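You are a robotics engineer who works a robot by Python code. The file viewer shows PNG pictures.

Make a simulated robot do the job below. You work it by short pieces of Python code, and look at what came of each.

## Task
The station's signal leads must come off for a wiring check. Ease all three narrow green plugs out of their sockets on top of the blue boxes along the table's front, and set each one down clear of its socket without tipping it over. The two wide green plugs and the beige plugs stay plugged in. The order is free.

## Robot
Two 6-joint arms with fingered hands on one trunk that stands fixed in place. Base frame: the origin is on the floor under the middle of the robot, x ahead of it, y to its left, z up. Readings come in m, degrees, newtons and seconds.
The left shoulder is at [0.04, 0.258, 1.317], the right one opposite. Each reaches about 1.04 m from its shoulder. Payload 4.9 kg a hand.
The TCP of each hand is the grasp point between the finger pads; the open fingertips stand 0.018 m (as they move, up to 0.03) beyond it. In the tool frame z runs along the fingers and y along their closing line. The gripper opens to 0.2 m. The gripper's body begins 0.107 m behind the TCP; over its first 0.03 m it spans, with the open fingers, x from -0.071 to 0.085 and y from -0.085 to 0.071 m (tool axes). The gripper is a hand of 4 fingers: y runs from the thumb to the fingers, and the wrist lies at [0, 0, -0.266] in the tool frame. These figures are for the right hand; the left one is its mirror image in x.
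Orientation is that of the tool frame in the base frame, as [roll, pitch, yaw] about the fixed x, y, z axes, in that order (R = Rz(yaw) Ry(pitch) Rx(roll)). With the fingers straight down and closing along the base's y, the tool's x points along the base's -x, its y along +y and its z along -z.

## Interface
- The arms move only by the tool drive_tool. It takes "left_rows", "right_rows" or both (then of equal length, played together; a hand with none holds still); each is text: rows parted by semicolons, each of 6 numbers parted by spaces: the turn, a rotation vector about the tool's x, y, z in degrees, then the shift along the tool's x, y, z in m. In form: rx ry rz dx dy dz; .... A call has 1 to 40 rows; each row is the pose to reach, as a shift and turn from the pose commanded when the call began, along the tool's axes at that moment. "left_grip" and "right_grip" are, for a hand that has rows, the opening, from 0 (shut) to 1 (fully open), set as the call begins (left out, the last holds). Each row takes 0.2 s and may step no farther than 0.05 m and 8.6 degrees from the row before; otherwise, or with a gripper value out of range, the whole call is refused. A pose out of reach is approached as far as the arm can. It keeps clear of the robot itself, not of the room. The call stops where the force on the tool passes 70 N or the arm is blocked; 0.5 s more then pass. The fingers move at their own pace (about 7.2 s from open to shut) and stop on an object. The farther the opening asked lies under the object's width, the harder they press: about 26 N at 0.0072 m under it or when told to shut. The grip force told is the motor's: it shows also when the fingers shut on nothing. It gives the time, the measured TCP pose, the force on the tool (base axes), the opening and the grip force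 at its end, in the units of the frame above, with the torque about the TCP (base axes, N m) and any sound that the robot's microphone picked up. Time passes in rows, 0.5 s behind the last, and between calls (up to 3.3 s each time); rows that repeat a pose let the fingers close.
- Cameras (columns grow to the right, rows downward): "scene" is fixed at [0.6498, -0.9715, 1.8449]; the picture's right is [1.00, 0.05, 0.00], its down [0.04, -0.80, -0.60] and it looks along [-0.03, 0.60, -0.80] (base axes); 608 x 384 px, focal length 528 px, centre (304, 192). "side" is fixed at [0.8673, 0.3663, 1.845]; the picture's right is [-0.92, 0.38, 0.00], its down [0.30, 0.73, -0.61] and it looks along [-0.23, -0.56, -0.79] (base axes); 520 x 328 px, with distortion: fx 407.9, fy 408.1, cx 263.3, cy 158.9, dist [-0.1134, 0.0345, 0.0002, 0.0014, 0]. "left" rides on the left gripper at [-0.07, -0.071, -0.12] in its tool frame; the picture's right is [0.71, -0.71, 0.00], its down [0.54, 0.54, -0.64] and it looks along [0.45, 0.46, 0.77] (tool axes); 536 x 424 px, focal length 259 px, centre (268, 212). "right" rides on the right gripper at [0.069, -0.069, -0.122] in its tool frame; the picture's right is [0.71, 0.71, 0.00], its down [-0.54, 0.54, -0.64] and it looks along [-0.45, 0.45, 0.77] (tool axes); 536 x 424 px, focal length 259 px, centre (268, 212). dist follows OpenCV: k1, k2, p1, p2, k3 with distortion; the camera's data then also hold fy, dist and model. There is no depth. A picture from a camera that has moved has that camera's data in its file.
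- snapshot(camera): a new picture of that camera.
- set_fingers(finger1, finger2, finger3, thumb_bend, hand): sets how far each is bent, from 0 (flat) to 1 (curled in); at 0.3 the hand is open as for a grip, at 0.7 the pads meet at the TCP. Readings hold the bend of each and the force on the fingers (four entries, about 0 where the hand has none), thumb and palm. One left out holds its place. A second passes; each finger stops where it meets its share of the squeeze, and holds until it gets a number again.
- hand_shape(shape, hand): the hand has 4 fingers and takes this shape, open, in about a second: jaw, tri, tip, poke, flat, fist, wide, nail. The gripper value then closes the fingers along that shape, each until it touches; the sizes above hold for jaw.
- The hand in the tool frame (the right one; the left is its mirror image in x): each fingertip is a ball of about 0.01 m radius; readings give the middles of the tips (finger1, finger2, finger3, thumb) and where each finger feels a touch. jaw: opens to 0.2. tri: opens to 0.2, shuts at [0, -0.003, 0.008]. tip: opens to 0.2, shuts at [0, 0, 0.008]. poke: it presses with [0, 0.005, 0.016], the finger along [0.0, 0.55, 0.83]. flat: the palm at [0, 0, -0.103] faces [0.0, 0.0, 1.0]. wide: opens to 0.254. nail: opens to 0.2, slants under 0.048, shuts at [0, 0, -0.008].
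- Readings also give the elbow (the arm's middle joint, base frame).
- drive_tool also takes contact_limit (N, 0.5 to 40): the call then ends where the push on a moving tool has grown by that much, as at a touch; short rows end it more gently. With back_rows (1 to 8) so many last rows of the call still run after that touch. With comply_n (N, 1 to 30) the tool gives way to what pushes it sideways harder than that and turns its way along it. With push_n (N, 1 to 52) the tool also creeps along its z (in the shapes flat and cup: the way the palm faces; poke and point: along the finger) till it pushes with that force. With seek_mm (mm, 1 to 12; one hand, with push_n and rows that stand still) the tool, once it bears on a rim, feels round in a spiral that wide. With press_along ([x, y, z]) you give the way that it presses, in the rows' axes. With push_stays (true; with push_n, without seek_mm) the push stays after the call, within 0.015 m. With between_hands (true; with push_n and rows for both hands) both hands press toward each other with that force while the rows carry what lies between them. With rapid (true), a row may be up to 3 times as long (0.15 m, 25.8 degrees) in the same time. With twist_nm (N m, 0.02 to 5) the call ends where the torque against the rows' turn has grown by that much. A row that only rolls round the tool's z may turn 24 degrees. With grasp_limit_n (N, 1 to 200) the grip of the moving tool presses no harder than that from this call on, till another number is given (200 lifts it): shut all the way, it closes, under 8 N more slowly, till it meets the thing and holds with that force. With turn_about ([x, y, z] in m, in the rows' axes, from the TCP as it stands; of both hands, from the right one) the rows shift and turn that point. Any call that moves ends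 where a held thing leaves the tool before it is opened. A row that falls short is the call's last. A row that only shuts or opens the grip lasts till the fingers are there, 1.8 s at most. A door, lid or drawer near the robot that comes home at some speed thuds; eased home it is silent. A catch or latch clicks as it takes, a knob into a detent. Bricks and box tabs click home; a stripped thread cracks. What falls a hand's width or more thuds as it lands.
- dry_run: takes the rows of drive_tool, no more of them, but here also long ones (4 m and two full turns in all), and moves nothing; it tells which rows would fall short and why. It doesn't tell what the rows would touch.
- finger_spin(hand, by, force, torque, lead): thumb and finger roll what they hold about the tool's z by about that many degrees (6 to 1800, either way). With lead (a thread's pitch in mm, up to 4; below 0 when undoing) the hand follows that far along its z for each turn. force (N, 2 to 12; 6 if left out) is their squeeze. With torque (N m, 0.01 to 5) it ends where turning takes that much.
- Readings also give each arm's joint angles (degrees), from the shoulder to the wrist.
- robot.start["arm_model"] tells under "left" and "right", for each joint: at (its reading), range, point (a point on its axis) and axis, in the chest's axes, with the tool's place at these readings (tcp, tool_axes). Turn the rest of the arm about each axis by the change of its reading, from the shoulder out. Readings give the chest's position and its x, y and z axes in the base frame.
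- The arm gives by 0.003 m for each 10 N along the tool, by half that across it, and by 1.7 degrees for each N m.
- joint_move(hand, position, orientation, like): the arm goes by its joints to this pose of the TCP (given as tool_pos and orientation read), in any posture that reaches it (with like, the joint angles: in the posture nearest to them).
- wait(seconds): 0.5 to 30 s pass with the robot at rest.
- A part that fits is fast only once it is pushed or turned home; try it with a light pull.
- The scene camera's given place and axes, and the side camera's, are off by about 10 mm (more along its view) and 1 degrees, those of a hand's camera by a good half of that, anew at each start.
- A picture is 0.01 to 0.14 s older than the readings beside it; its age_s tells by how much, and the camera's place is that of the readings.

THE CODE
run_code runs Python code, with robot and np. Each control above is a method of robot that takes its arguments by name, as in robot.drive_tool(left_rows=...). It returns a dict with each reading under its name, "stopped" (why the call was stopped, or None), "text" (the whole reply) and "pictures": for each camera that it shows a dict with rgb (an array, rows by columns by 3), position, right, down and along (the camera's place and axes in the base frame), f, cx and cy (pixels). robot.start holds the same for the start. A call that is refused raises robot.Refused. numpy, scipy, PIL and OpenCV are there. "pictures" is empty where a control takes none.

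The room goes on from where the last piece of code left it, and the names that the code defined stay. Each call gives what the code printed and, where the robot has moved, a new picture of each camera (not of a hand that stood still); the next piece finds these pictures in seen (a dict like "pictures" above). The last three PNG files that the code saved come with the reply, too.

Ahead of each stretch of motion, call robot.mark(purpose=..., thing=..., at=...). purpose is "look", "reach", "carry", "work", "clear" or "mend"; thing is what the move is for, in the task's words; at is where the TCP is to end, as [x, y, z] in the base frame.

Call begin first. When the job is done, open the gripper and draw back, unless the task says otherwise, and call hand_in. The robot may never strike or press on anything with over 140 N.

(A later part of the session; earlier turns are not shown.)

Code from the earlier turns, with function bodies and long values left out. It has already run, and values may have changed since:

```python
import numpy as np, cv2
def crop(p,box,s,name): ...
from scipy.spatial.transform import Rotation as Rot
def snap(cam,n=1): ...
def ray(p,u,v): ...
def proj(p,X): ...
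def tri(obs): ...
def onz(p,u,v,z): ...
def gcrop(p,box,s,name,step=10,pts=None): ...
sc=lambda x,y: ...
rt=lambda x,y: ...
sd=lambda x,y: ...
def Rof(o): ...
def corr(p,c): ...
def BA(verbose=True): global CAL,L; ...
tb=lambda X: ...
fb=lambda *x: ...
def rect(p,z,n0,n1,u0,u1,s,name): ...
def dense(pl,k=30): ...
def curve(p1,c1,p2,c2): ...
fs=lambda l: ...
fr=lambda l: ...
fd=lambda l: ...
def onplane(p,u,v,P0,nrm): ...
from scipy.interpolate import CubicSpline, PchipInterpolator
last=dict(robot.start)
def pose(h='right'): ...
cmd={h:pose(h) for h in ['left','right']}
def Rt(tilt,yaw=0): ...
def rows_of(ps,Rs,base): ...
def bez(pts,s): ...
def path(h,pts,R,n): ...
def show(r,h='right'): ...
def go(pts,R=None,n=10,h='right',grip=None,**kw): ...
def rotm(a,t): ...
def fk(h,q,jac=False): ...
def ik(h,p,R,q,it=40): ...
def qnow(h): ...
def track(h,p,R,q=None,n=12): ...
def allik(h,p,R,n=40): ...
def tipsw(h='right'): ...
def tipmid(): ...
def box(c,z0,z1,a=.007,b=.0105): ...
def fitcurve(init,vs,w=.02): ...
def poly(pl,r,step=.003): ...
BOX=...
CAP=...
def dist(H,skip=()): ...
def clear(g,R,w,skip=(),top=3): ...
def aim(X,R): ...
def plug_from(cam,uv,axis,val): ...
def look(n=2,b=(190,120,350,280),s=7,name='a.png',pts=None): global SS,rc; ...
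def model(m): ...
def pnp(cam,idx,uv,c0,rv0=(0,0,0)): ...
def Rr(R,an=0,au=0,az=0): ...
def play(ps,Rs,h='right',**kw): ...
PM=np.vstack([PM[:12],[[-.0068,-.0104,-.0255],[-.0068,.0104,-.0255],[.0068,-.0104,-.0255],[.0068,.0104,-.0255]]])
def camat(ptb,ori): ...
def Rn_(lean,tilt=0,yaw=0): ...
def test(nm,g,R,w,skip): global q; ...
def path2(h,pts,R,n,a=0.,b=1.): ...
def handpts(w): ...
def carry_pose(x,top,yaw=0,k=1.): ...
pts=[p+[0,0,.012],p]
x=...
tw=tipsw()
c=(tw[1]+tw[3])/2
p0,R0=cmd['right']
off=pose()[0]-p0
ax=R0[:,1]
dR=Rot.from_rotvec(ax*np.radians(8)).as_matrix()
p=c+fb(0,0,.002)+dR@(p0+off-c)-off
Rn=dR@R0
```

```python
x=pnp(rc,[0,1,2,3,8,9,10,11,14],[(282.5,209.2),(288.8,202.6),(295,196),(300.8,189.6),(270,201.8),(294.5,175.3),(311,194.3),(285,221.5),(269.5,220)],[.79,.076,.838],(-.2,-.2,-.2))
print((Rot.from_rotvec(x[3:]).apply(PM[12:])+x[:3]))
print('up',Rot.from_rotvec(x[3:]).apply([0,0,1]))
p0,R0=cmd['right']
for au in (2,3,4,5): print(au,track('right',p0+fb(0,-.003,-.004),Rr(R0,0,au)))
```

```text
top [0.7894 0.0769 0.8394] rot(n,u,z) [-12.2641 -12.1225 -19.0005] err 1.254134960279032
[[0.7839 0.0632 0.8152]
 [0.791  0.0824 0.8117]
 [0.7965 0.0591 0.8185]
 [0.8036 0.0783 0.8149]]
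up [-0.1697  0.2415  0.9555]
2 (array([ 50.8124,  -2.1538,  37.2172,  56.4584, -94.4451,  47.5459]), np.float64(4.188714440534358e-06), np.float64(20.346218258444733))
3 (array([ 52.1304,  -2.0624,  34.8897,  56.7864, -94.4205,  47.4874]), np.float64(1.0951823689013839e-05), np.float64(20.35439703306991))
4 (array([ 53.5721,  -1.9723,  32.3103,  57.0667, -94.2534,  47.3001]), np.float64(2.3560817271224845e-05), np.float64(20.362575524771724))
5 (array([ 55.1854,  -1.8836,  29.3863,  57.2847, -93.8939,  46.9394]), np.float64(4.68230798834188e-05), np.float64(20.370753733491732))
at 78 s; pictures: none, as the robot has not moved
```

```python
tw=tipsw(); c=(tw[1]+tw[3])/2; p0,R0=cmd['right']; off=pose()[0]-p0
dR=Rr(np.eye(3),2,5.5,0); p=c+fb(-.001,.003,-.002)+dR@(p0+off-c)-off; Rn=dR@R0
print(track('right',p,Rn),clear(tb(p+off+Rn@[0,0,.008])-[0,0,.004],Rn,.026,['C','ldC'],5))
robot.mark(purpose='carry',thing='leftmost narrow green plug',at=[float(v) for v in p-[0,0,.003]])
r=go([p],Rn,6,contact_limit=4)
if not r['stopped']:
    r=go([p-[0,0,.003],p-[0,0,.0065]],None,8,contact_limit=3)
print([tb(t) for t in tipsw()])
look(3,b=(220,130,370,280))
```

```text
(array([ 55.8085,  -1.6906,  27.8255,  59.2462, -93.0439,  45.8654]), np.float64(6.235839907477137e-05), np.float64(20.389054765700052)) [(-1.0, 'th', 'be2b'), (1.9, 'f2', 'duct2'), (2.2, 'f3', 'W2'), (3.7, 'th', 'be2bt'), (4.4, 'f2', 'box2')]
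t 79.3 stopped None tb [0.7889 0.0684 0.8332] ori [-173.0, -31.5, 66.4] F(tb) [-1.0347 -0.4235  0.5   ] Tq [-0.01, -0.03, -0.02] w 0.1278 gf 12.0
  bend [0.0, 0.71, 0.96, 0.73] ff [0.1, 12.1, 0.0, 0.1, 12.0, 0.1] tips [[0.1411, 0.0, -0.0101], [-0.0001, 0.0136, 0.0021], [0.0252, 0.0001, -0.0476], [0.0002, -0.0132, 0.012]]
  extra {'right_touch': [None, [0.0016, 0.007, 0.005], None, [0.0001, -0.0069, 0.0096]], "right joints allow a turn about the tool's z of": [120.0, -210.0]}
t 81.0 stopped stopped in row 6 (right hand): the force on the tool changed by as much as was asked; the commanded pose now lies on the row's line, as far along as the tool got tb [0.7891 0.0707 0.8318] ori [-173.0, -31.5, 66.4] F(tb) [-0.3763  0.3292  1.    ] Tq [-0.01, 0.04, 0.0] w 0.1278 gf 12.6
  bend [0.0, 0.71, 0.96, 0.73] ff [0.0, 12.0, 0.0, 0.1, 12.0, 0.0] tips [[0.1411, 0.0, -0.0101], [-0.0001, 0.0136, 0.0021], [0.0252, 0.0001, -0.0476], [0.0002, -0.0132, 0.012]]
  extra {'right_touch': [None, [0.0011, 0.0051, 0.0056], None, [-0.0003, -0.0065, 0.009]], "right joints allow a turn about the tool's z of": [120.0, -210.0], 'stopped in row 6 (right hand)': "the force on the tool changed by as much as was asked; the commanded pose now lies on the row's line, as far along as the tool got"}
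[array([0.8135, 0.1831, 0.9141]), array([0.8024, 0.0698, 0.8286]), array([0.7942, 0.0663, 0.8852]), array([0.7759, 0.079 , 0.8231])]
at 81 s; pictures: scene, right, side, a.png
```

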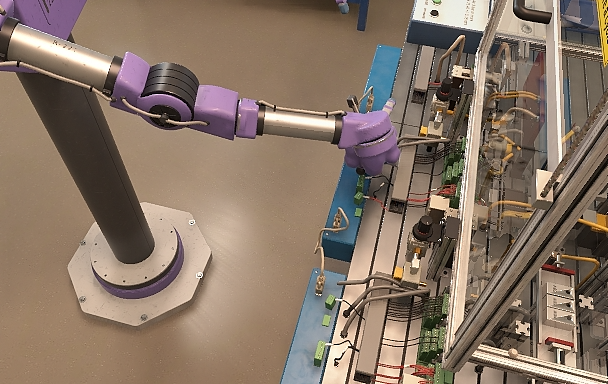

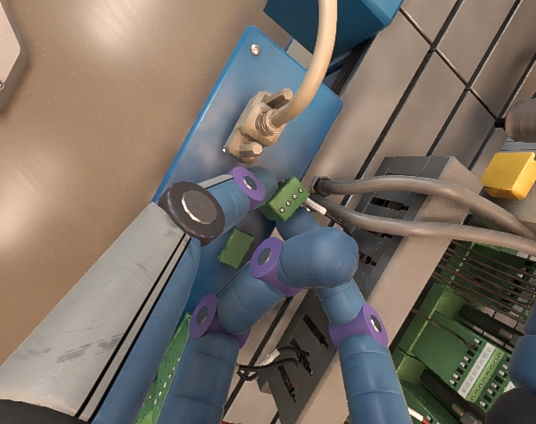

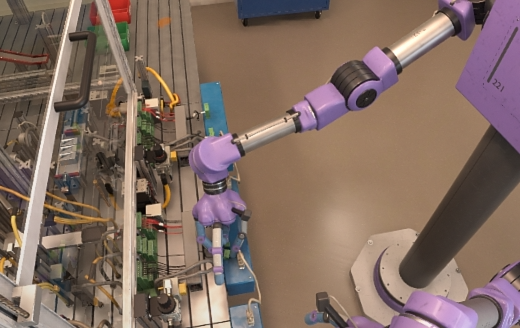

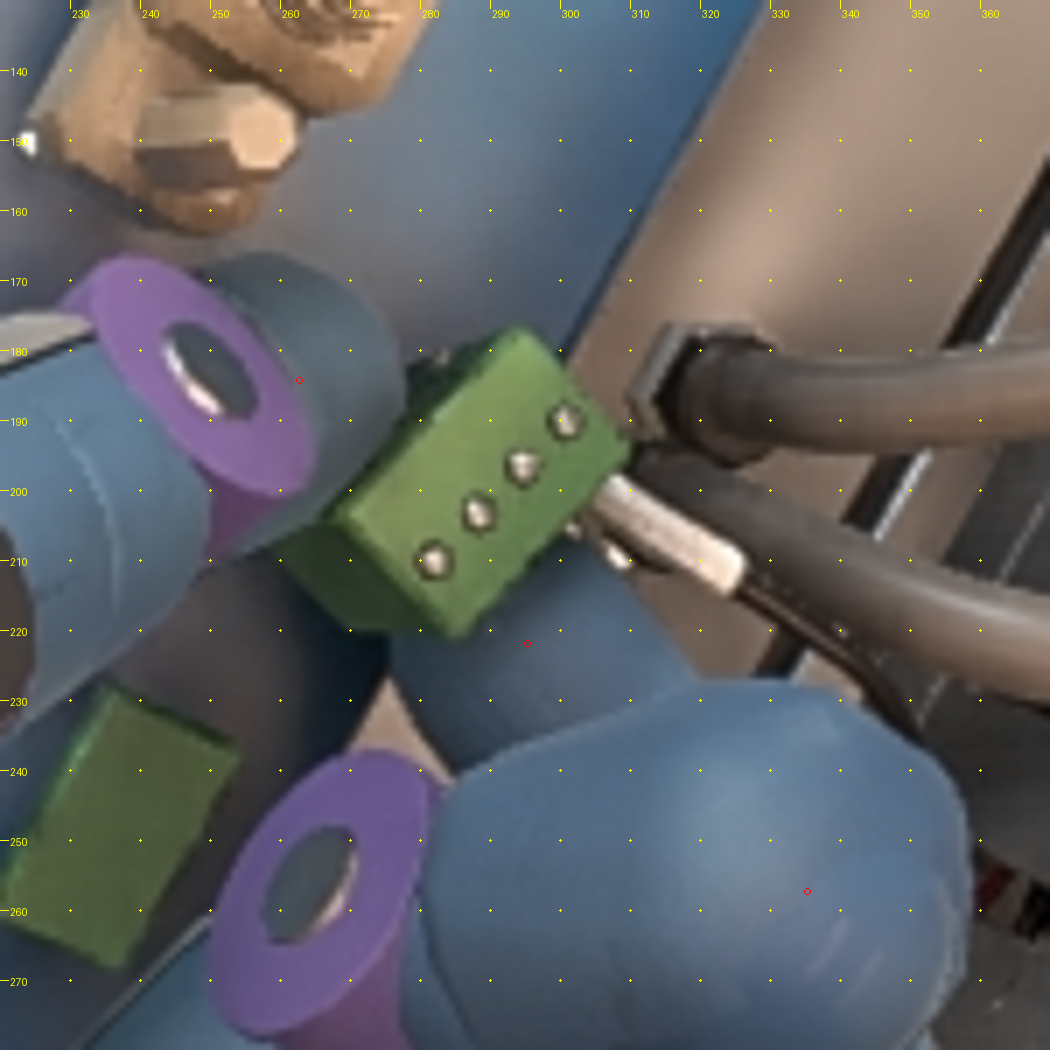

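```python
x=pnp(rc,[0,1,2,3,7,8,9,10,11,14],[(282,210),(288.4,203.2),(294.7,196.6),(300.8,190.2),(283,181),(267.8,203),(294,175.7),(311,194.5),(285,222.3),(269,220)],[.79,.076,.838],(-.2,-.2,-.2))
print((Rot.from_rotvec(x[3:]).apply(PM[12:])+x[:3]),Rot.from_rotvec(x[3:]).apply([0,0,1]))
p=cmd['right'][0]+fb(.001,-.0025,-.0025)
robot.mark(purpose='carry',thing='leftmost narrow green plug',at=[float(v) for v in p])
r=go([p],None,5,contact_limit=6)
print([tb(t) for t in tipsw()])
if np.degrees(np.linalg.norm(x[3:5]))<15:
    robot.mark(purpose='clear',thing='leftmost narrow green plug',at=[float(v) for v in p])
    r=robot.set_fingers(finger2=.635,thumb_bend=.66,hand='right'); last.update(r); show(r)
    print([tb(t) for t in tipsw()])
look(3,b=(220,130,370,280))
```

```text
top [0.788  0.0792 0.8377] rot(n,u,z) [ -9.452   -6.2202 -17.9868] err 0.6623818090776297
[[0.7803 0.0669 0.8133]
 [0.7869 0.0864 0.8103]
 [0.7932 0.0629 0.8151]
 [0.7997 0.0824 0.8121]] [-0.0805  0.1781  0.9807]
t 82.2 stopped None tb [0.7884 0.0676 0.8294] ori [-173.0, -31.8, 66.4] F(tb) [-1.2061  0.869   3.4   ] Tq [0.08, 0.0, -0.03] w 0.1278 gf 12.1
  bend [0.0, 0.71, 0.96, 0.73] ff [0.0, 12.0, 0.0, 0.1, 12.4, 0.1] tips [[0.1411, 0.0, -0.0101], [-0.0001, 0.0136, 0.0021], [0.0252, 0.0001, -0.0476], [0.0006, -0.0129, 0.0108]]
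  extra {'right_touch': [None, [0.0011, 0.0059, 0.0039], None, [-0.0007, -0.007, 0.0087]], "right joints allow a turn about the tool's z of": [120.0, -210.0]}
[array([0.8128, 0.1796, 0.9123]), array([0.8018, 0.0667, 0.8262]), array([0.7935, 0.063 , 0.8828]), array([0.7757, 0.0756, 0.8219])]
t 83.5 stopped None tb [0.7879 0.0636 0.8296] ori [-173.5, -31.1, 66.7] F(tb) [-8.2963 -5.2317  6.7   ] Tq [-0.4, -0.28, -0.04] w 0.1298 gf 8.4
  bend [0.0, 0.65, 0.95, 0.7] ff [0.0, 9.1, 2.5, 0.1, 6.4, 0.1] tips [[0.1405, 0.0004, -0.0098], [0.0011, 0.0279, 0.001], [0.0246, 0.0004, -0.0461], [0.0005, -0.0262, 0.0134]]
  extra {'left_mean force': [-0.3, 0.06, -0.04], 'right_mean force': [-0.47, -2.27, 1.97], 'right_touch': [None, [-0.0004, 0.0742, -0.0308], [-0.0548, 0.0027, -0.0603], [0.0065, -0.0284, 0.0229]]}
[array([0.8121, 0.1763, 0.9105]), array([0.8156, 0.0612, 0.8266]), array([0.7929, 0.0599, 0.8815]), array([0.762 , 0.0746, 0.821 ])]
at 83 s; pictures: scene, right, side, a.png
```

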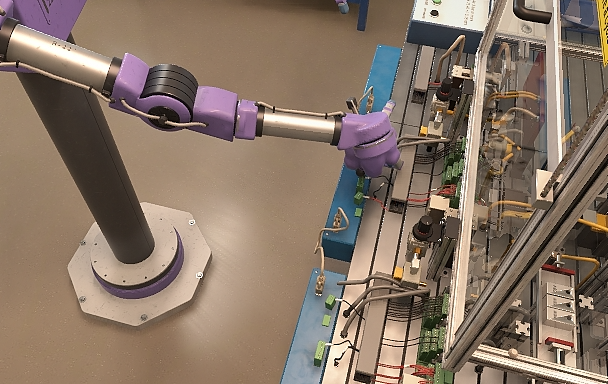

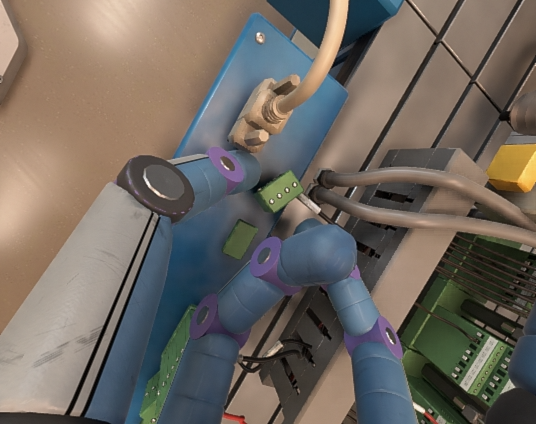

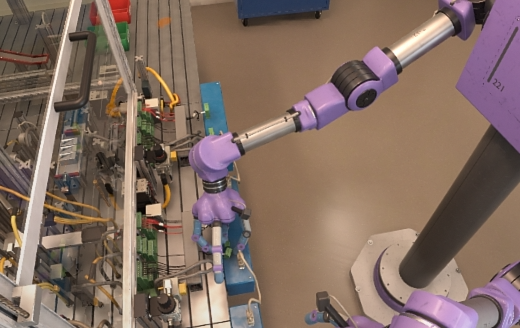

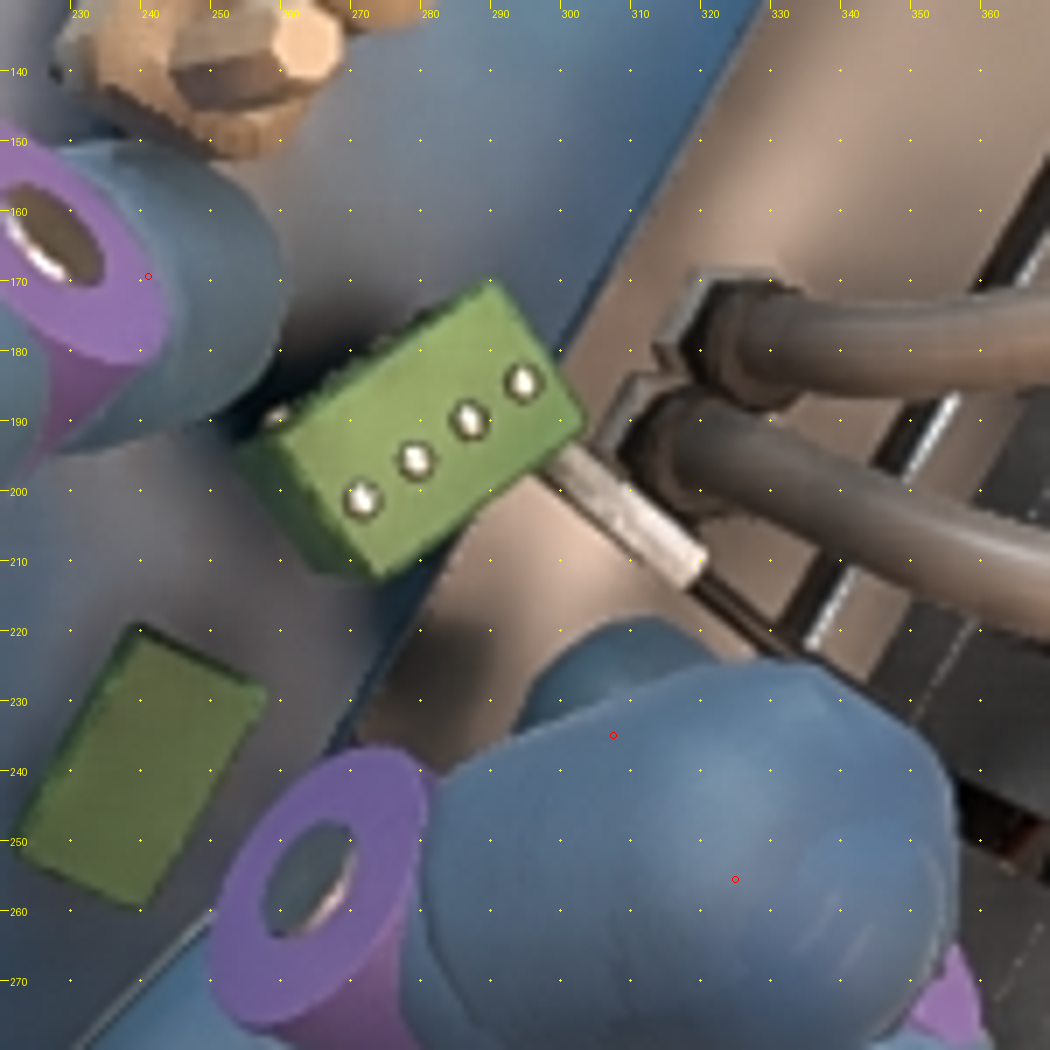

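```python
p0,R0=cmd['right']; c=p0+R0@[0,0,.008]
tt=np.array([0,3,6,10,15]); 
D=CubicSpline(tt,np.array([[0,0,0,0,0],[-.001,-.006,.003,-3,-3],[-.001,-.009,.011,-5,-6],[-.001,-.010,.036,-6,-10],[-.004,-.010,.062,-7,-14]]),bc_type='clamped')(np.arange(1,16))
ps=[];Rs=[]
for d in D:
    dR=Rr(np.eye(3),d[3],d[4],0);Rs.append(dR@R0);ps.append(c+fb(d[:3])+dR@(p0-c))
BOX['C']=(.779,.798,.063,.087,.8,.834)
for a,b in list(zip(ps,Rs))[:12]: print(clear(tb(a+b@[0,0,.008]),b,.034,['ldC'],3))
print(track('right',ps[-1],Rs[-1]))
robot.mark(purpose='clear',thing='leftmost narrow green plug',at=[float(v) for v in ps[-1]])
r=play(ps,Rs)
look(4,b=(170,80,350,260),s=6)
gcrop(SS['scene'],(325,125,405,225),11,'b.png')
```

```text
[(0.8, 'f2', 'duct2'), (0.9, 'th', 'be2b'), (2.1, 'f3', 'W2')]
[(2.9, 'f3', 'W2'), (3.3, 'th', 'be2b'), (3.4, 'f2', 'duct2')]
[(3.7, 'f3', 'W2'), (5.7, 'th', 'C'), (5.7, 'th', 'be2b')]
[(4.8, 'f3', 'W2'), (5.9, 'th', 'C'), (6.6, 'f2', 'C')]
[(5.9, 'th', 'C'), (6.6, 'f3', 'W2'), (6.8, 'f2', 'C')]
[(5.8, 'th', 'C'), (7.0, 'f2', 'C'), (8.7, 'th', 'be2b')]
[(6.0, 'th', 'C'), (8.0, 'f2', 'C'), (9.1, 'th', 'be2b')]
[(7.8, 'th', 'C'), (9.7, 'th', 'be2b'), (10.8, 'f2', 'C')]
[(11.6, 'th', 'C'), (11.7, 'th', 'be2b'), (13.7, 'th', 'be2bt')]
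[(13.9, 'th', 'be2bt'), (15.4, 'th', 'be2b'), (16.8, 'th', 'C')]
[(13.9, 'th', 'be2bt'), (20.3, 'th', 'be2b'), (22.9, 'th', 'C')]
[(14.9, 'th', 'be2bt'), (25.4, 'th', 'be2b'), (26.8, 'th', 'cabC')]
(array([  41.6177,   -5.2538,   62.4315,   49.7751, -103.6298,   54.553 ]), np.float64(2.5290102972249512e-05), np.float64(17.746209902735476))
t 86.8 stopped None tb [0.7854 0.0572 0.8912] ori [170.1, -26.4, 74.2] F(tb) [-0.0357 -0.3142  0.6   ] Tq [-0.01, -0.03, 0.02] w 0.1275 gf 0.2
  bend [0.0, 0.63, 0.96, 0.66] ff [0.0, 0.1, 0.0, 0.1, 0.0, 0.0] tips [[0.1405, 0.0004, -0.0098], [-0.0005, 0.0277, 0.0085], [0.0251, 0.0003, -0.0481], [-0.0002, -0.0169, 0.0059]]
  extra {"right joints allow a turn about the tool's z of": [110.0, -220.0]}
at 87 s; pictures: scene, right, side, a.png, b.png
```

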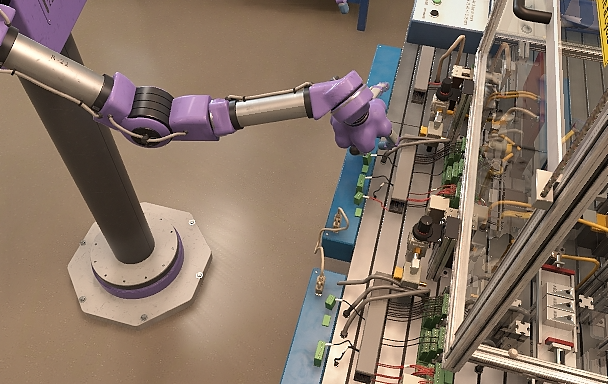

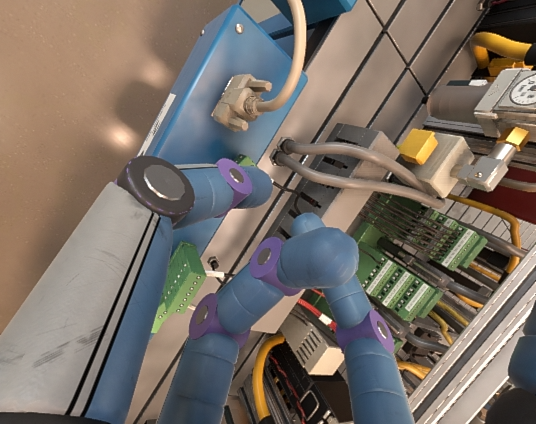

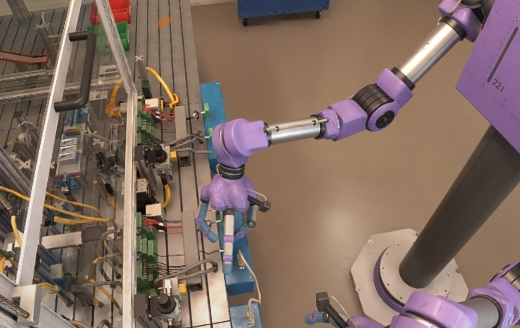

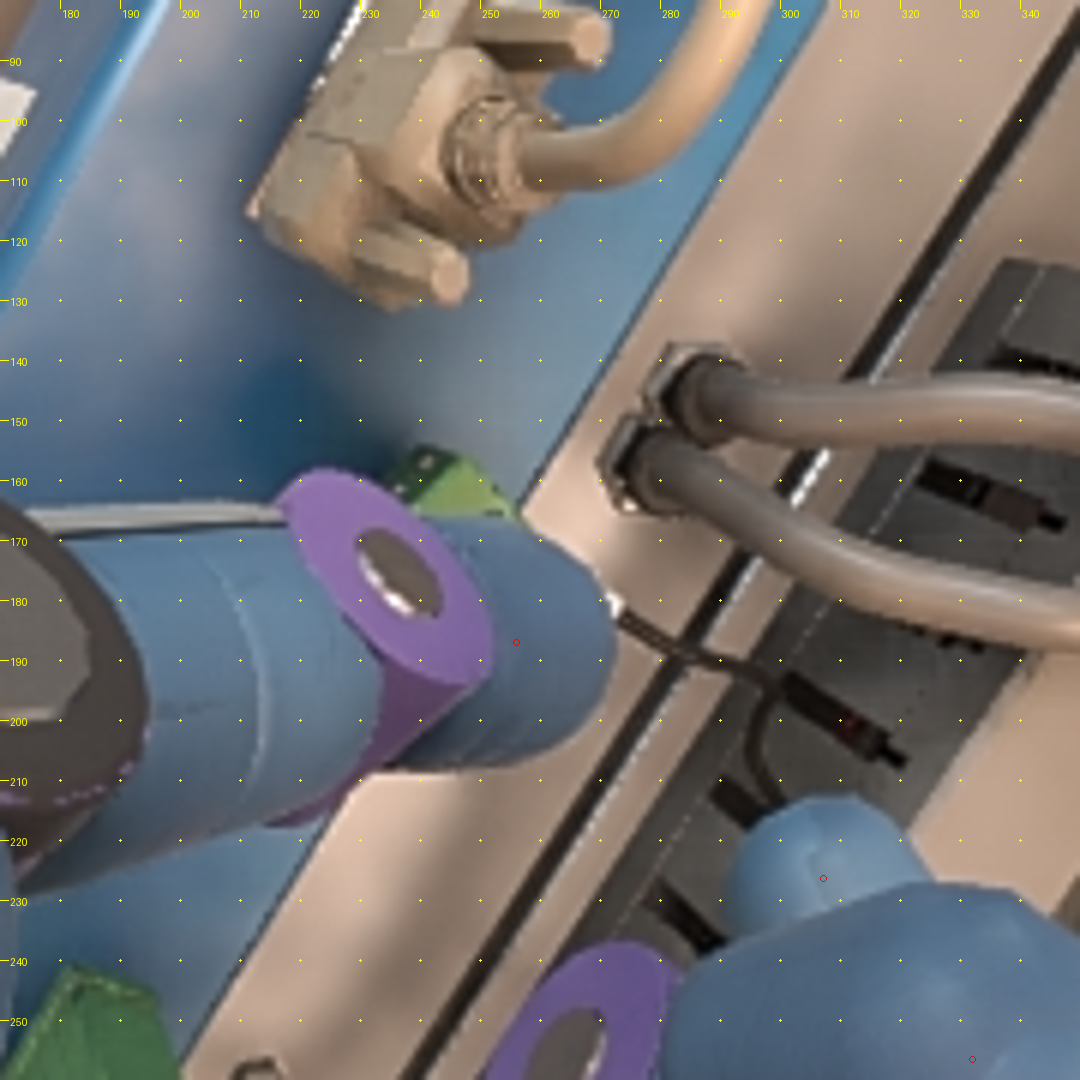

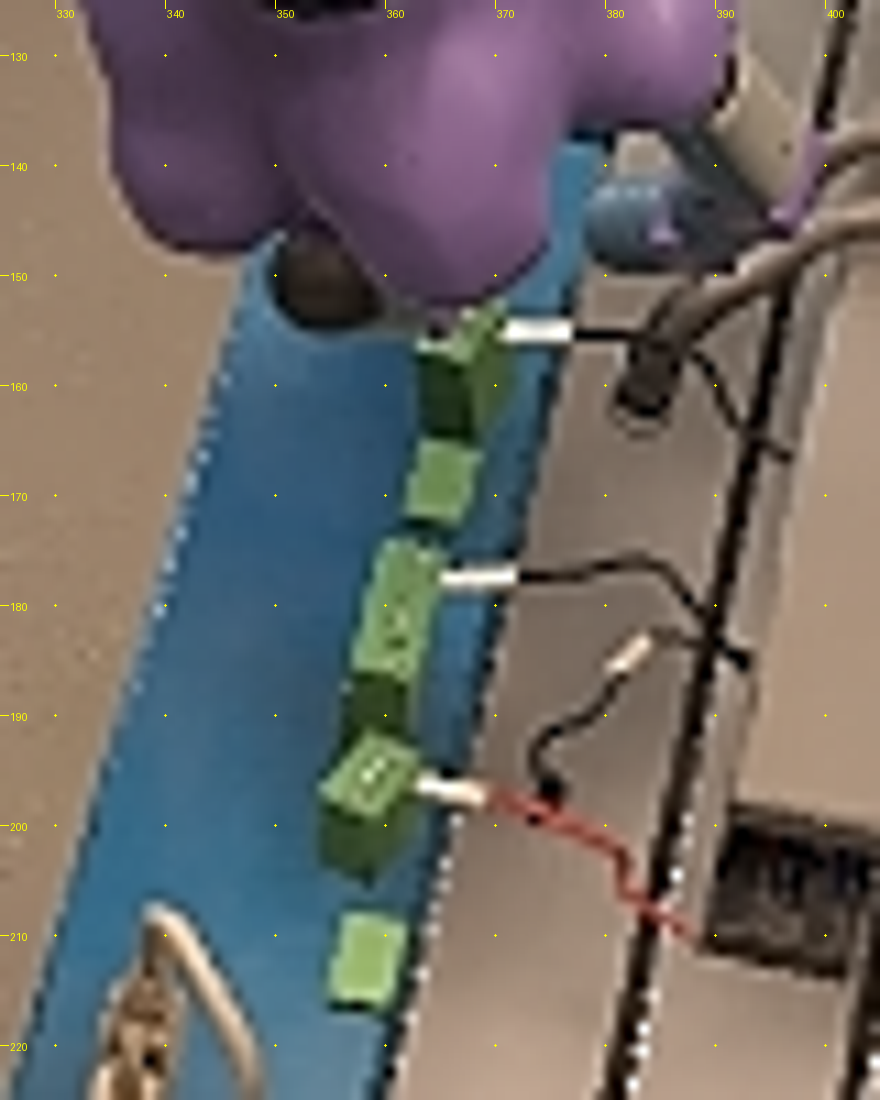

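```python
SS['scene']=snap('scene',10);SS['side']=snap('side',10);scc=corr(SS['scene'],CAL['scene']);sdc=corr(SS['side'],CAL['side'])
print('ferrule end',tb(tri([(rc,273,181.7),(scc,377,155.2)])[0]))
print('top corner',tb(onz(rc,246.7,155,.8325)),tb(onz(rc,257,166,.834)),'scene',tb(onz(scc,362.7,156.5,.8325)),tb(onz(scc,367.7,158.3,.834)),'bottom',tb(onz(scc,368,165,.808)))
cD=camat([.7879,.0636,.8296],[-173.5,-31.1,66.7])
print('at release');pnp(cD,[0,1,2,3,4,8,9,10,11,12,14],[(271.8,201.2),(279.4,195.7),(287.1,190),(294.7,184.6),(259.6,189.5),(258.5,192.5),(290,169),(304.3,190.7),(273.7,213.3),(253,195),(265.5,212)],[.79,.076,.835],(0,-.1,-.4))
gcrop(SS['scene'],(350,140,400,185),22,'b.png',step=5)
gcrop(SS['side'],(195,220,255,280),16,'c.png',step=5)
```

```text
ferrule end [0.807  0.0672 0.8368]
top corner [0.779  0.0738 0.8325] [0.7899 0.071  0.834 ] scene [0.773  0.0567 0.8325] [0.7862 0.0531 0.834 ] bottom [0.7899 0.0539 0.808 ]
at release
top [0.7831 0.0741 0.8344] rot(n,u,z) [ -3.2715 -13.6684 -25.3136] err 0.784054702517551
at 87 s; pictures: b.png, c.png
```

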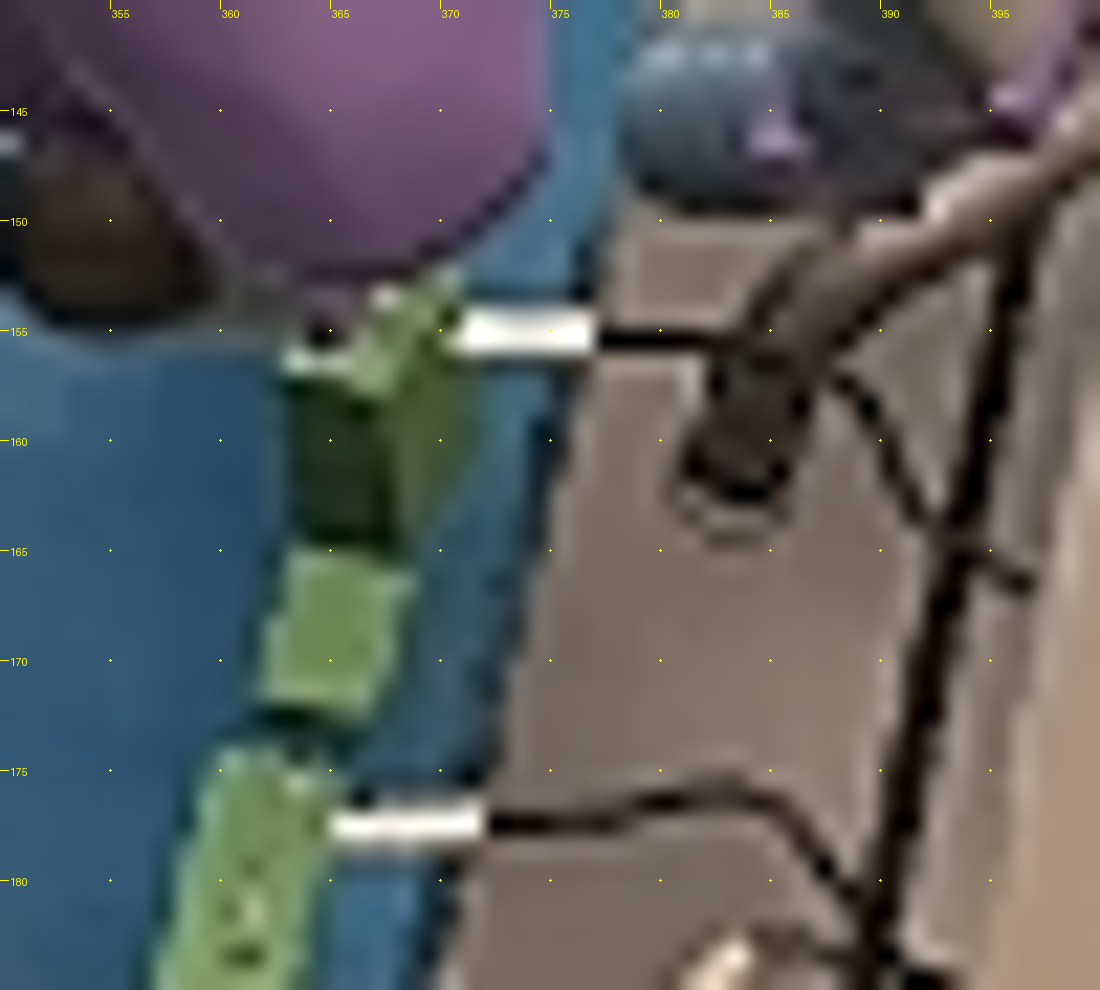

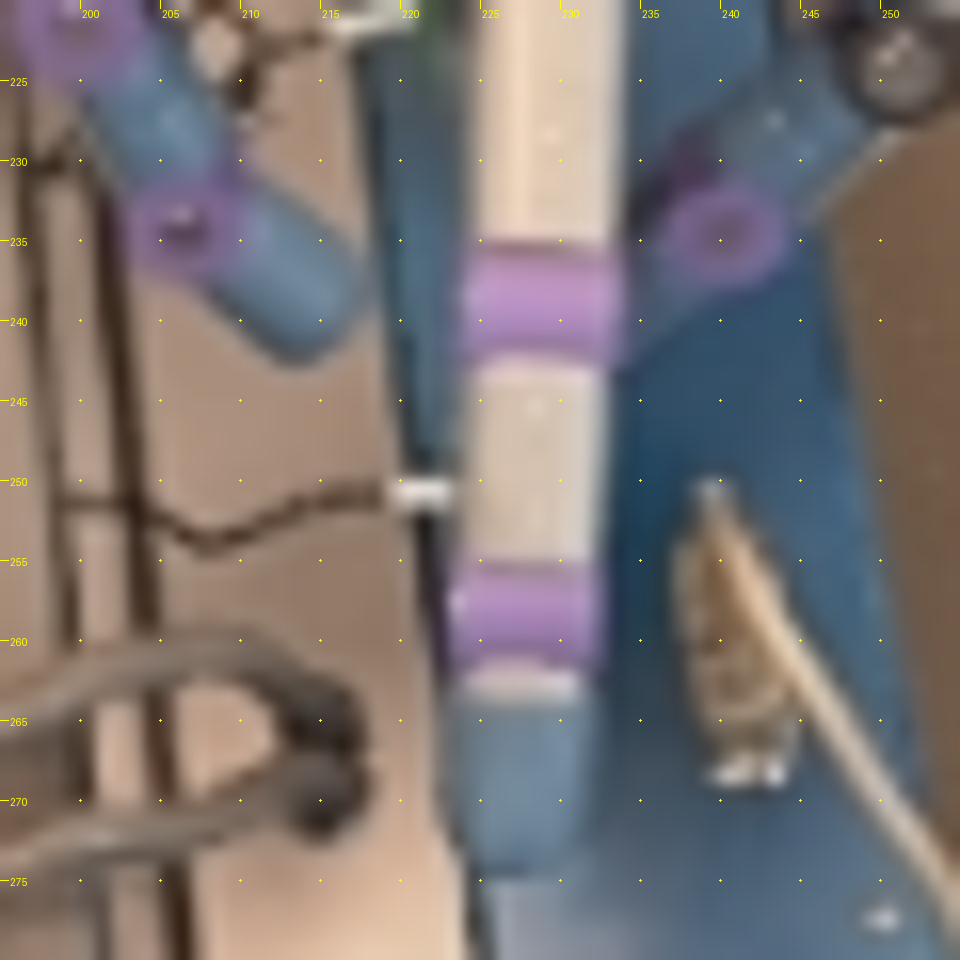

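```python
OFF=pose()[0]-cmd['right'][0]; print(tb(OFF))
RC2=Rn_(20,0,-13); g=[.7825,.0595,.829]; p=aim(g,RC2)
CAP['ldC']=poly([[.791,.068,.831],[.807,.067,.837],[.834,.069,.834],[.846,.06,.826],[.861,.054,.8235]],.0016)
print(track('right',p,RC2),clear(g,RC2,.031,['C'],4))
robot.mark(purpose='mend',thing='leftmost narrow green plug',at=[float(v) for v in p])
r=robot.set_fingers(finger2=.635,thumb_bend=.635,hand='right'); last.update(r); show(r)
ps,Rs=path2('right',[p+[0,0,.04],p+[0,0,.02],p],RC2,14,0,.6)
r=play(ps,Rs,contact_limit=3,grasp_limit_n=3.5)
print([tb(t) for t in tipsw()])
look(3,b=(220,130,370,280))
```

```text
[ 0.001  -0.0018 -0.0004]
(array([  48.547 ,   -6.0462,   44.7331,   44.5939, -100.7262,   59.9362]), np.float64(9.450817529669765e-05), np.float64(16.953761529189563)) [(2.9, 'f2', 'ldC'), (10.8, 'th', 'be2b'), (11.0, 'th', 'box2'), (11.4, 'f2', 'box2')]
t 87.7 stopped None tb [0.7855 0.057  0.8914] ori [170.1, -26.4, 74.2] F(tb) [ 0.3142 -0.0357  0.4   ] Tq [-0.02, 0.03, 0.03] w 0.1288 gf 0.0
  bend [0.0, 0.63, 0.96, 0.63] ff [0.0, 0.1, 0.0, 0.1, 0.0, 0.0] tips [[0.1418, -0.0002, -0.0101], [-0.0005, 0.0277, 0.0085], [0.0251, 0.0003, -0.0481], [-0.0001, -0.0256, 0.0073]]
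  extra {'left_mean force': [0.05, 0.22, 0.16], 'right_mean force': [0.0, 0.27, 0.26]}
t 91.0 stopped None tb [0.7799 0.0564 0.8352] ori [179.9, -20.1, 65.1] F(tb) [-0.5041 -0.5156 -0.5   ] Tq [-0.04, 0.03, 0.0] w 0.1292 gf 0.0
  bend [0.0, 0.63, 0.96, 0.63] ff [0.0, 0.0, 0.0, 0.0, 0.0, 0.0] tips [[0.1418, -0.0002, -0.0101], [-0.0005, 0.0277, 0.0085], [0.0251, 0.0003, -0.0481], [-0.0001, -0.0267, 0.0082]]
  extra {"right joints allow a turn about the tool's z of": [110.0, -230.0]}
[array([0.8088, 0.1828, 0.8934]), array([0.8075, 0.0525, 0.8271]), array([0.7817, 0.0632, 0.889 ]), array([0.7545, 0.065 , 0.8274])]
at 91 s; pictures: scene, right, side, a.png
```

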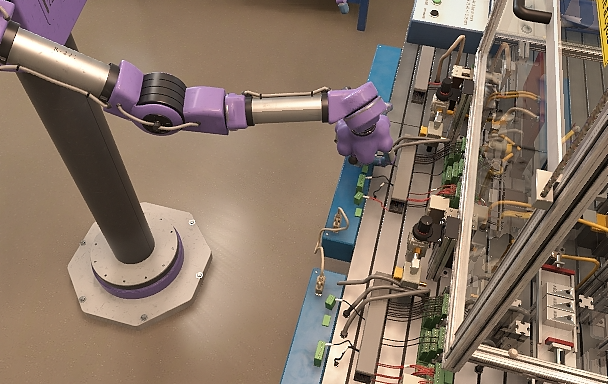

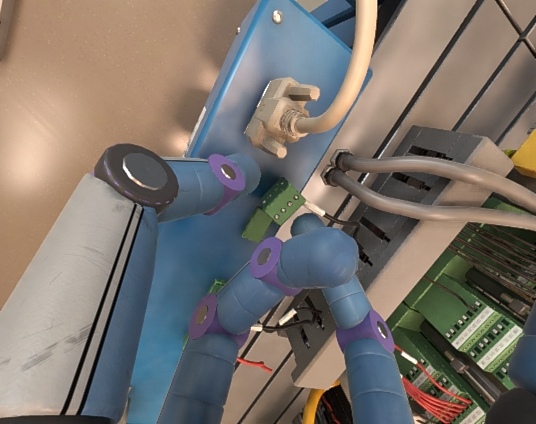

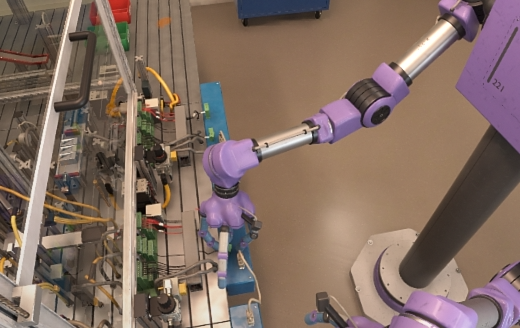

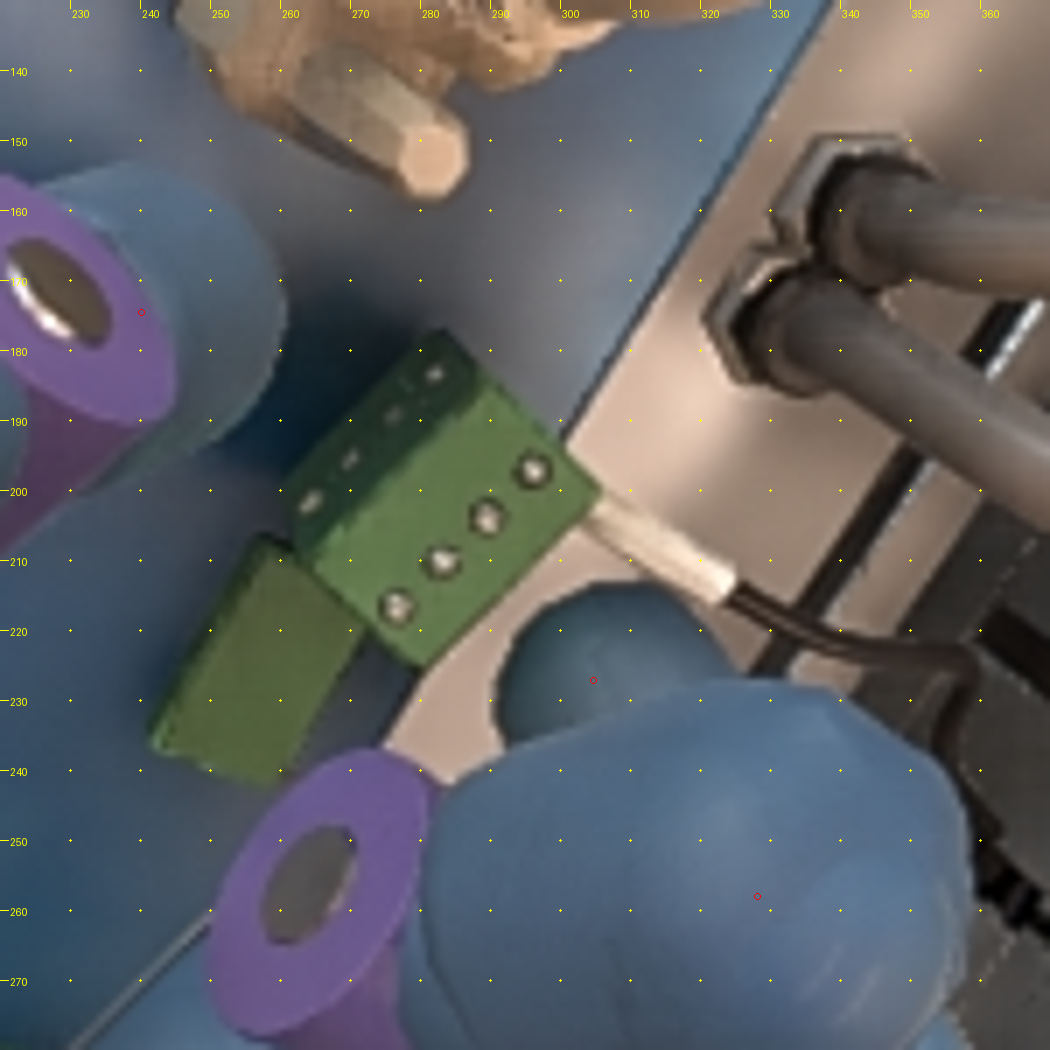

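```python
x=pnp(rc,[0,1,2,3,4,5,6,7,8,9,10,11,12,13],[(276.6,216.7),(283.3,210.1),(289.7,203.8),(296.3,197.1),(264.3,201.6),(270,195.4),(276.2,189.3),(282,183.3),(263.7,210),(289.3,183),(306.8,200.2),(279.7,226.3),(259.5,199),(282.5,176)],[.783,.064,.835],(0,-.1,-.3))
print((Rot.from_rotvec(x[3:]).apply(PM[12:])+x[:3]))
print('plate',[tb(onz(rc,*uv,.8115)) for uv in [(258.5,207.5),(241,237),(258.5,243)]])
robot.mark(purpose='mend',thing='leftmost narrow green plug',at=[float(v) for v in cmd['right'][0]])
r=robot.set_fingers(finger2=.70,thumb_bend=.695,hand='right'); last.update(r); show(r)
print([tb(t) for t in tipsw()])
look(3,b=(220,130,370,280))
```

```text
top [0.7825 0.0621 0.8359] rot(n,u,z) [ -1.7504 -11.9865 -15.8173] err 0.8969552216564125
[[0.7784 0.0524 0.8096]
 [0.7841 0.0724 0.8095]
 [0.7912 0.0488 0.8124]
 [0.7969 0.0688 0.8124]]
plate [array([0.7799, 0.0477, 0.8115]), array([0.7795, 0.024 , 0.8115]), array([0.7931, 0.0243, 0.8115])]
t 92.3 stopped None tb [0.7801 0.0562 0.8353] ori [179.8, -20.1, 65.1] F(tb) [ 0.8505 -0.6377  0.3   ] Tq [0.01, 0.01, 0.01] w 0.1281 gf 0.0
  bend [0.0, 0.64, 0.96, 0.66] ff [0.0, 0.1, 0.1, 0.0, 0.1, 0.1] tips [[0.1418, -0.0002, -0.0101], [-0.0003, 0.0252, 0.0081], [0.0251, 0.0003, -0.0481], [-0.0001, -0.0203, 0.0084]]
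  extra {'left_mean force': [-0.22, 0.12, -0.17], 'right_mean force': [-0.09, -0.04, 0.03]}
[array([0.8089, 0.1826, 0.8935]), array([0.8052, 0.0529, 0.8277]), array([0.7818, 0.063 , 0.8891]), array([0.761 , 0.0635, 0.8273])]
at 92 s; pictures: scene, side, a.png
```

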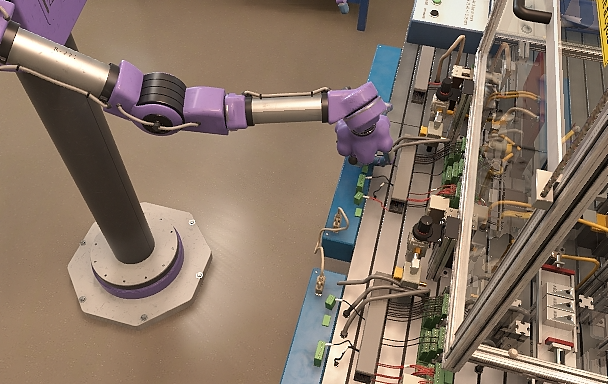

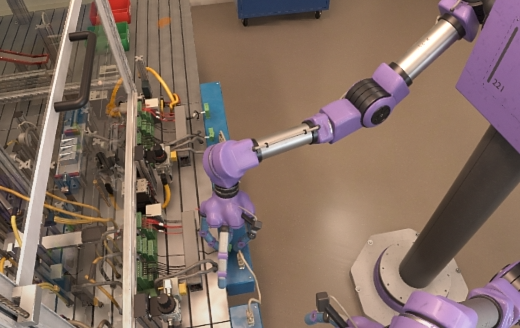

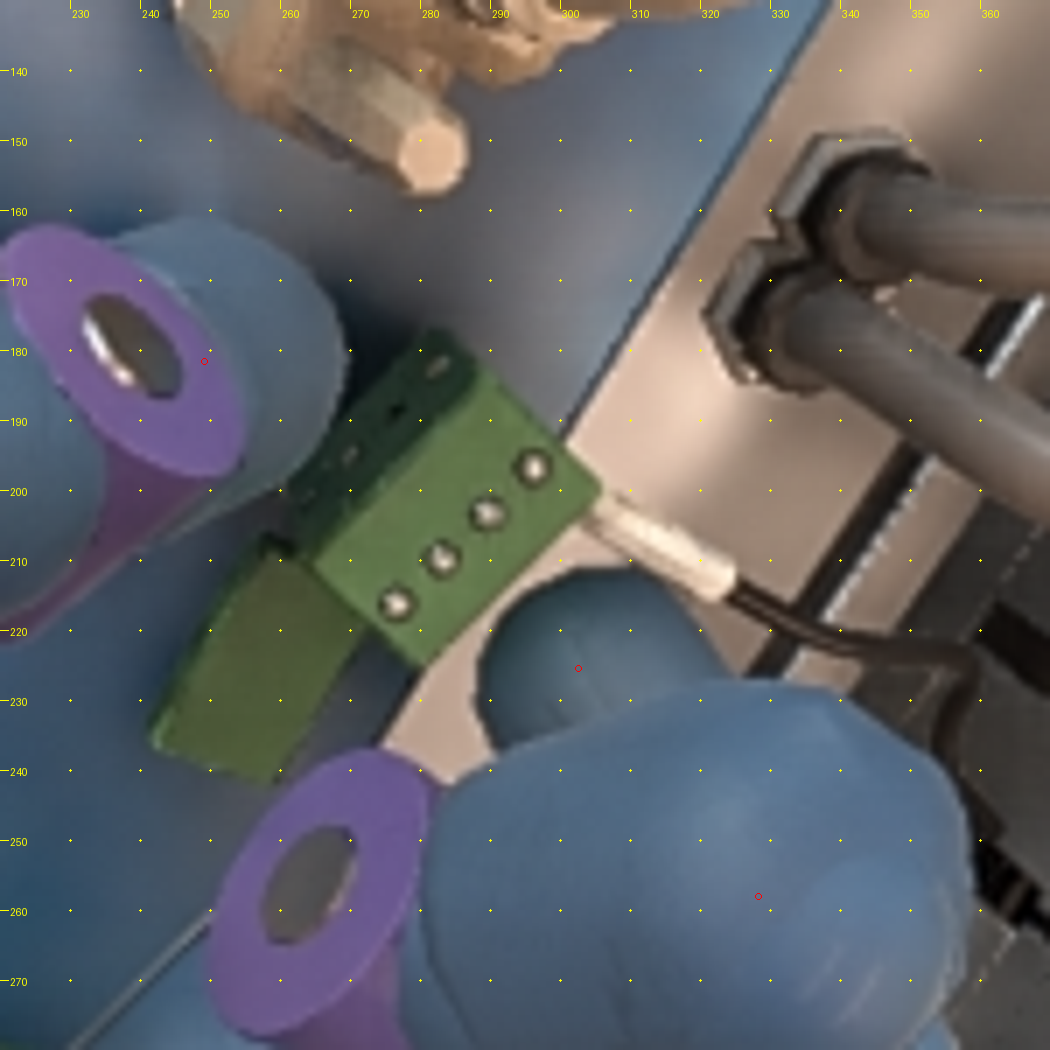

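```python
r=robot.wait(seconds=1.8); last.update(r); show(r)
print([tb(t) for t in tipsw()])
look(3,b=(220,130,370,280))
```

```text
t 94.1 stopped None tb [0.7801 0.0562 0.8353] ori [179.8, -20.1, 65.1] F(tb) [-0.8241  0.03   -0.1   ] Tq [-0.02, 0.03, 0.01] w 0.1265 gf 1.5
  bend [0.0, 0.64, 0.96, 0.73] ff [0.1, 1.6, 0.1, 0.0, 1.7, 0.0] tips [[0.1418, -0.0002, -0.0101], [0.0001, 0.0236, 0.0095], [0.0251, 0.0003, -0.0481], [0.0002, -0.0075, 0.0039]]
  extra {'left_mean force': [0.1, 0.09, -0.02], 'right_mean force': [0.11, -0.05, -0.16], 'right_touch': [None, [-0.0011, 0.0164, 0.0086], None, [-0.0001, 0.0016, 0.004]]}
[array([0.8089, 0.1826, 0.8935]), array([0.8039, 0.0541, 0.8265]), array([0.7818, 0.063 , 0.8891]), array([0.7731, 0.0594, 0.8317])]
at 94 s; pictures: scene, side, a.png
```

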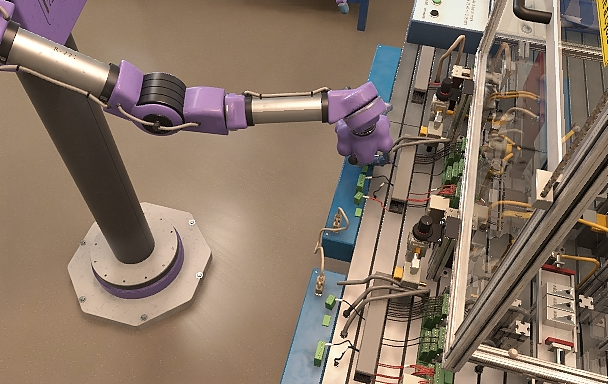

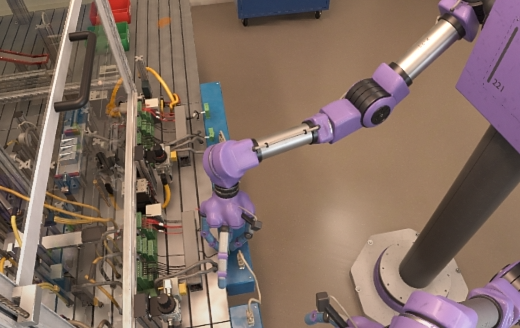

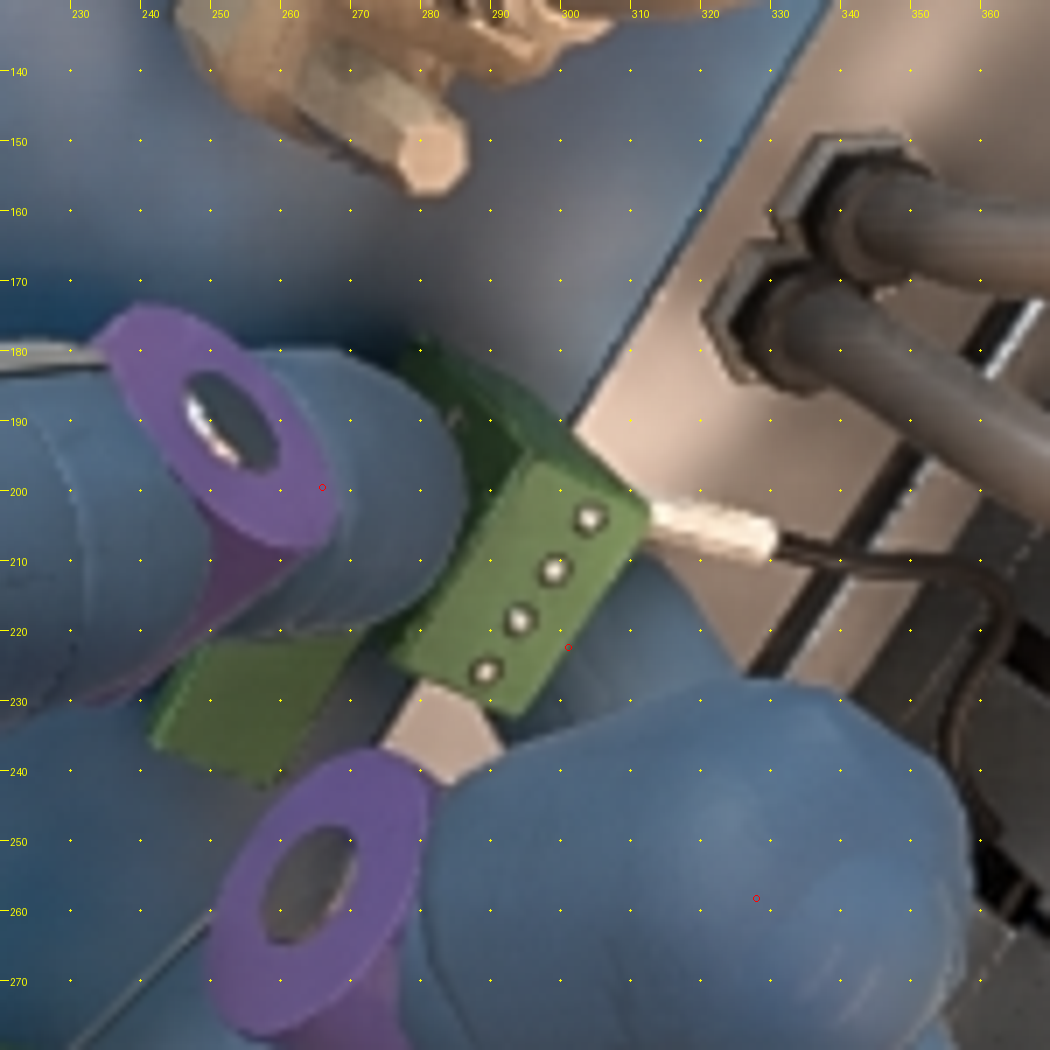

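```python
x=pnp(rc,[0,1,2,3,7,8,9,10,11,13],[(289.4,225.8),(294.3,218.7),(299.2,211.4),(304.2,204),(285,189.7),(275.3,224.7),(295,193.3),(314,202.8),(294.3,233.3),(279.5,177.5)],[.79,.06,.835],(0,.1,0))
print((Rot.from_rotvec(x[3:]).apply(PM[12:])+x[:3]))
for yaw in (-3,-8):
    p,Rn,off=carry_pose(x,[.7830,.0745,.8355],yaw)
    print(tb(p),track('right',p,Rn)[1:],Rot.from_matrix(Rn).as_euler('xyz',degrees=True),[tb(p+off+Rn@np.array(t)) for t in last['right_fingertips']])
    print(clear(tb(p+off+Rn@[0,0,.008]),Rn,0,['C','ldC'],4),clear(tb(p+off+Rn@[0,0,.008]),Rn,.014,['C','ldC'],4))
```

```text
top [0.7891 0.0606 0.8391] rot(n,u,z) [ 0.441   2.736  -0.9361] err 0.39219935766956837
[[0.781  0.0505 0.8138]
 [0.7813 0.0713 0.814 ]
 [0.7945 0.0503 0.8132]
 [0.7949 0.0711 0.8133]]
[0.7748 0.0728 0.8331] (np.float64(1.3890665138576987e-05), np.float64(14.809940016475762)) [177.0533 -20.1387  63.9944] [array([0.8048, 0.1964, 0.8896]), array([0.798 , 0.0674, 0.8236]), array([0.7736, 0.0777, 0.8851]), array([0.7673, 0.0738, 0.8274])]
[(1.5, 'f2', 'box2'), (3.2, 'th', 'be2b'), (7.4, 'th', 'be2bt'), (8.5, 'th', 'box2')] [(-1.4, 'th', 'be2b'), (2.6, 'th', 'be2bt'), (5.0, 'th', 'box2'), (6.7, 'f2', 'box2')]
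[0.7744 0.0736 0.8331] (np.float64(3.2808866654149746e-05), np.float64(14.148291695286884)) [177.0533 -20.1387  58.9944] [array([0.8153, 0.194 , 0.8896]), array([0.7974, 0.0661, 0.8236]), array([0.7739, 0.0786, 0.8851]), array([0.7673, 0.0752, 0.8274])]
[(1.5, 'f2', 'box2'), (1.6, 'th', 'be2b'), (5.6, 'th', 'be2bt'), (8.5, 'th', 'box2')] [(-4.0, 'th', 'be2b'), (0.2, 'th', 'be2bt'), (5.0, 'th', 'box2'), (6.7, 'f2', 'box2')]
at 94 s; pictures: none, as the robot has not moved
```

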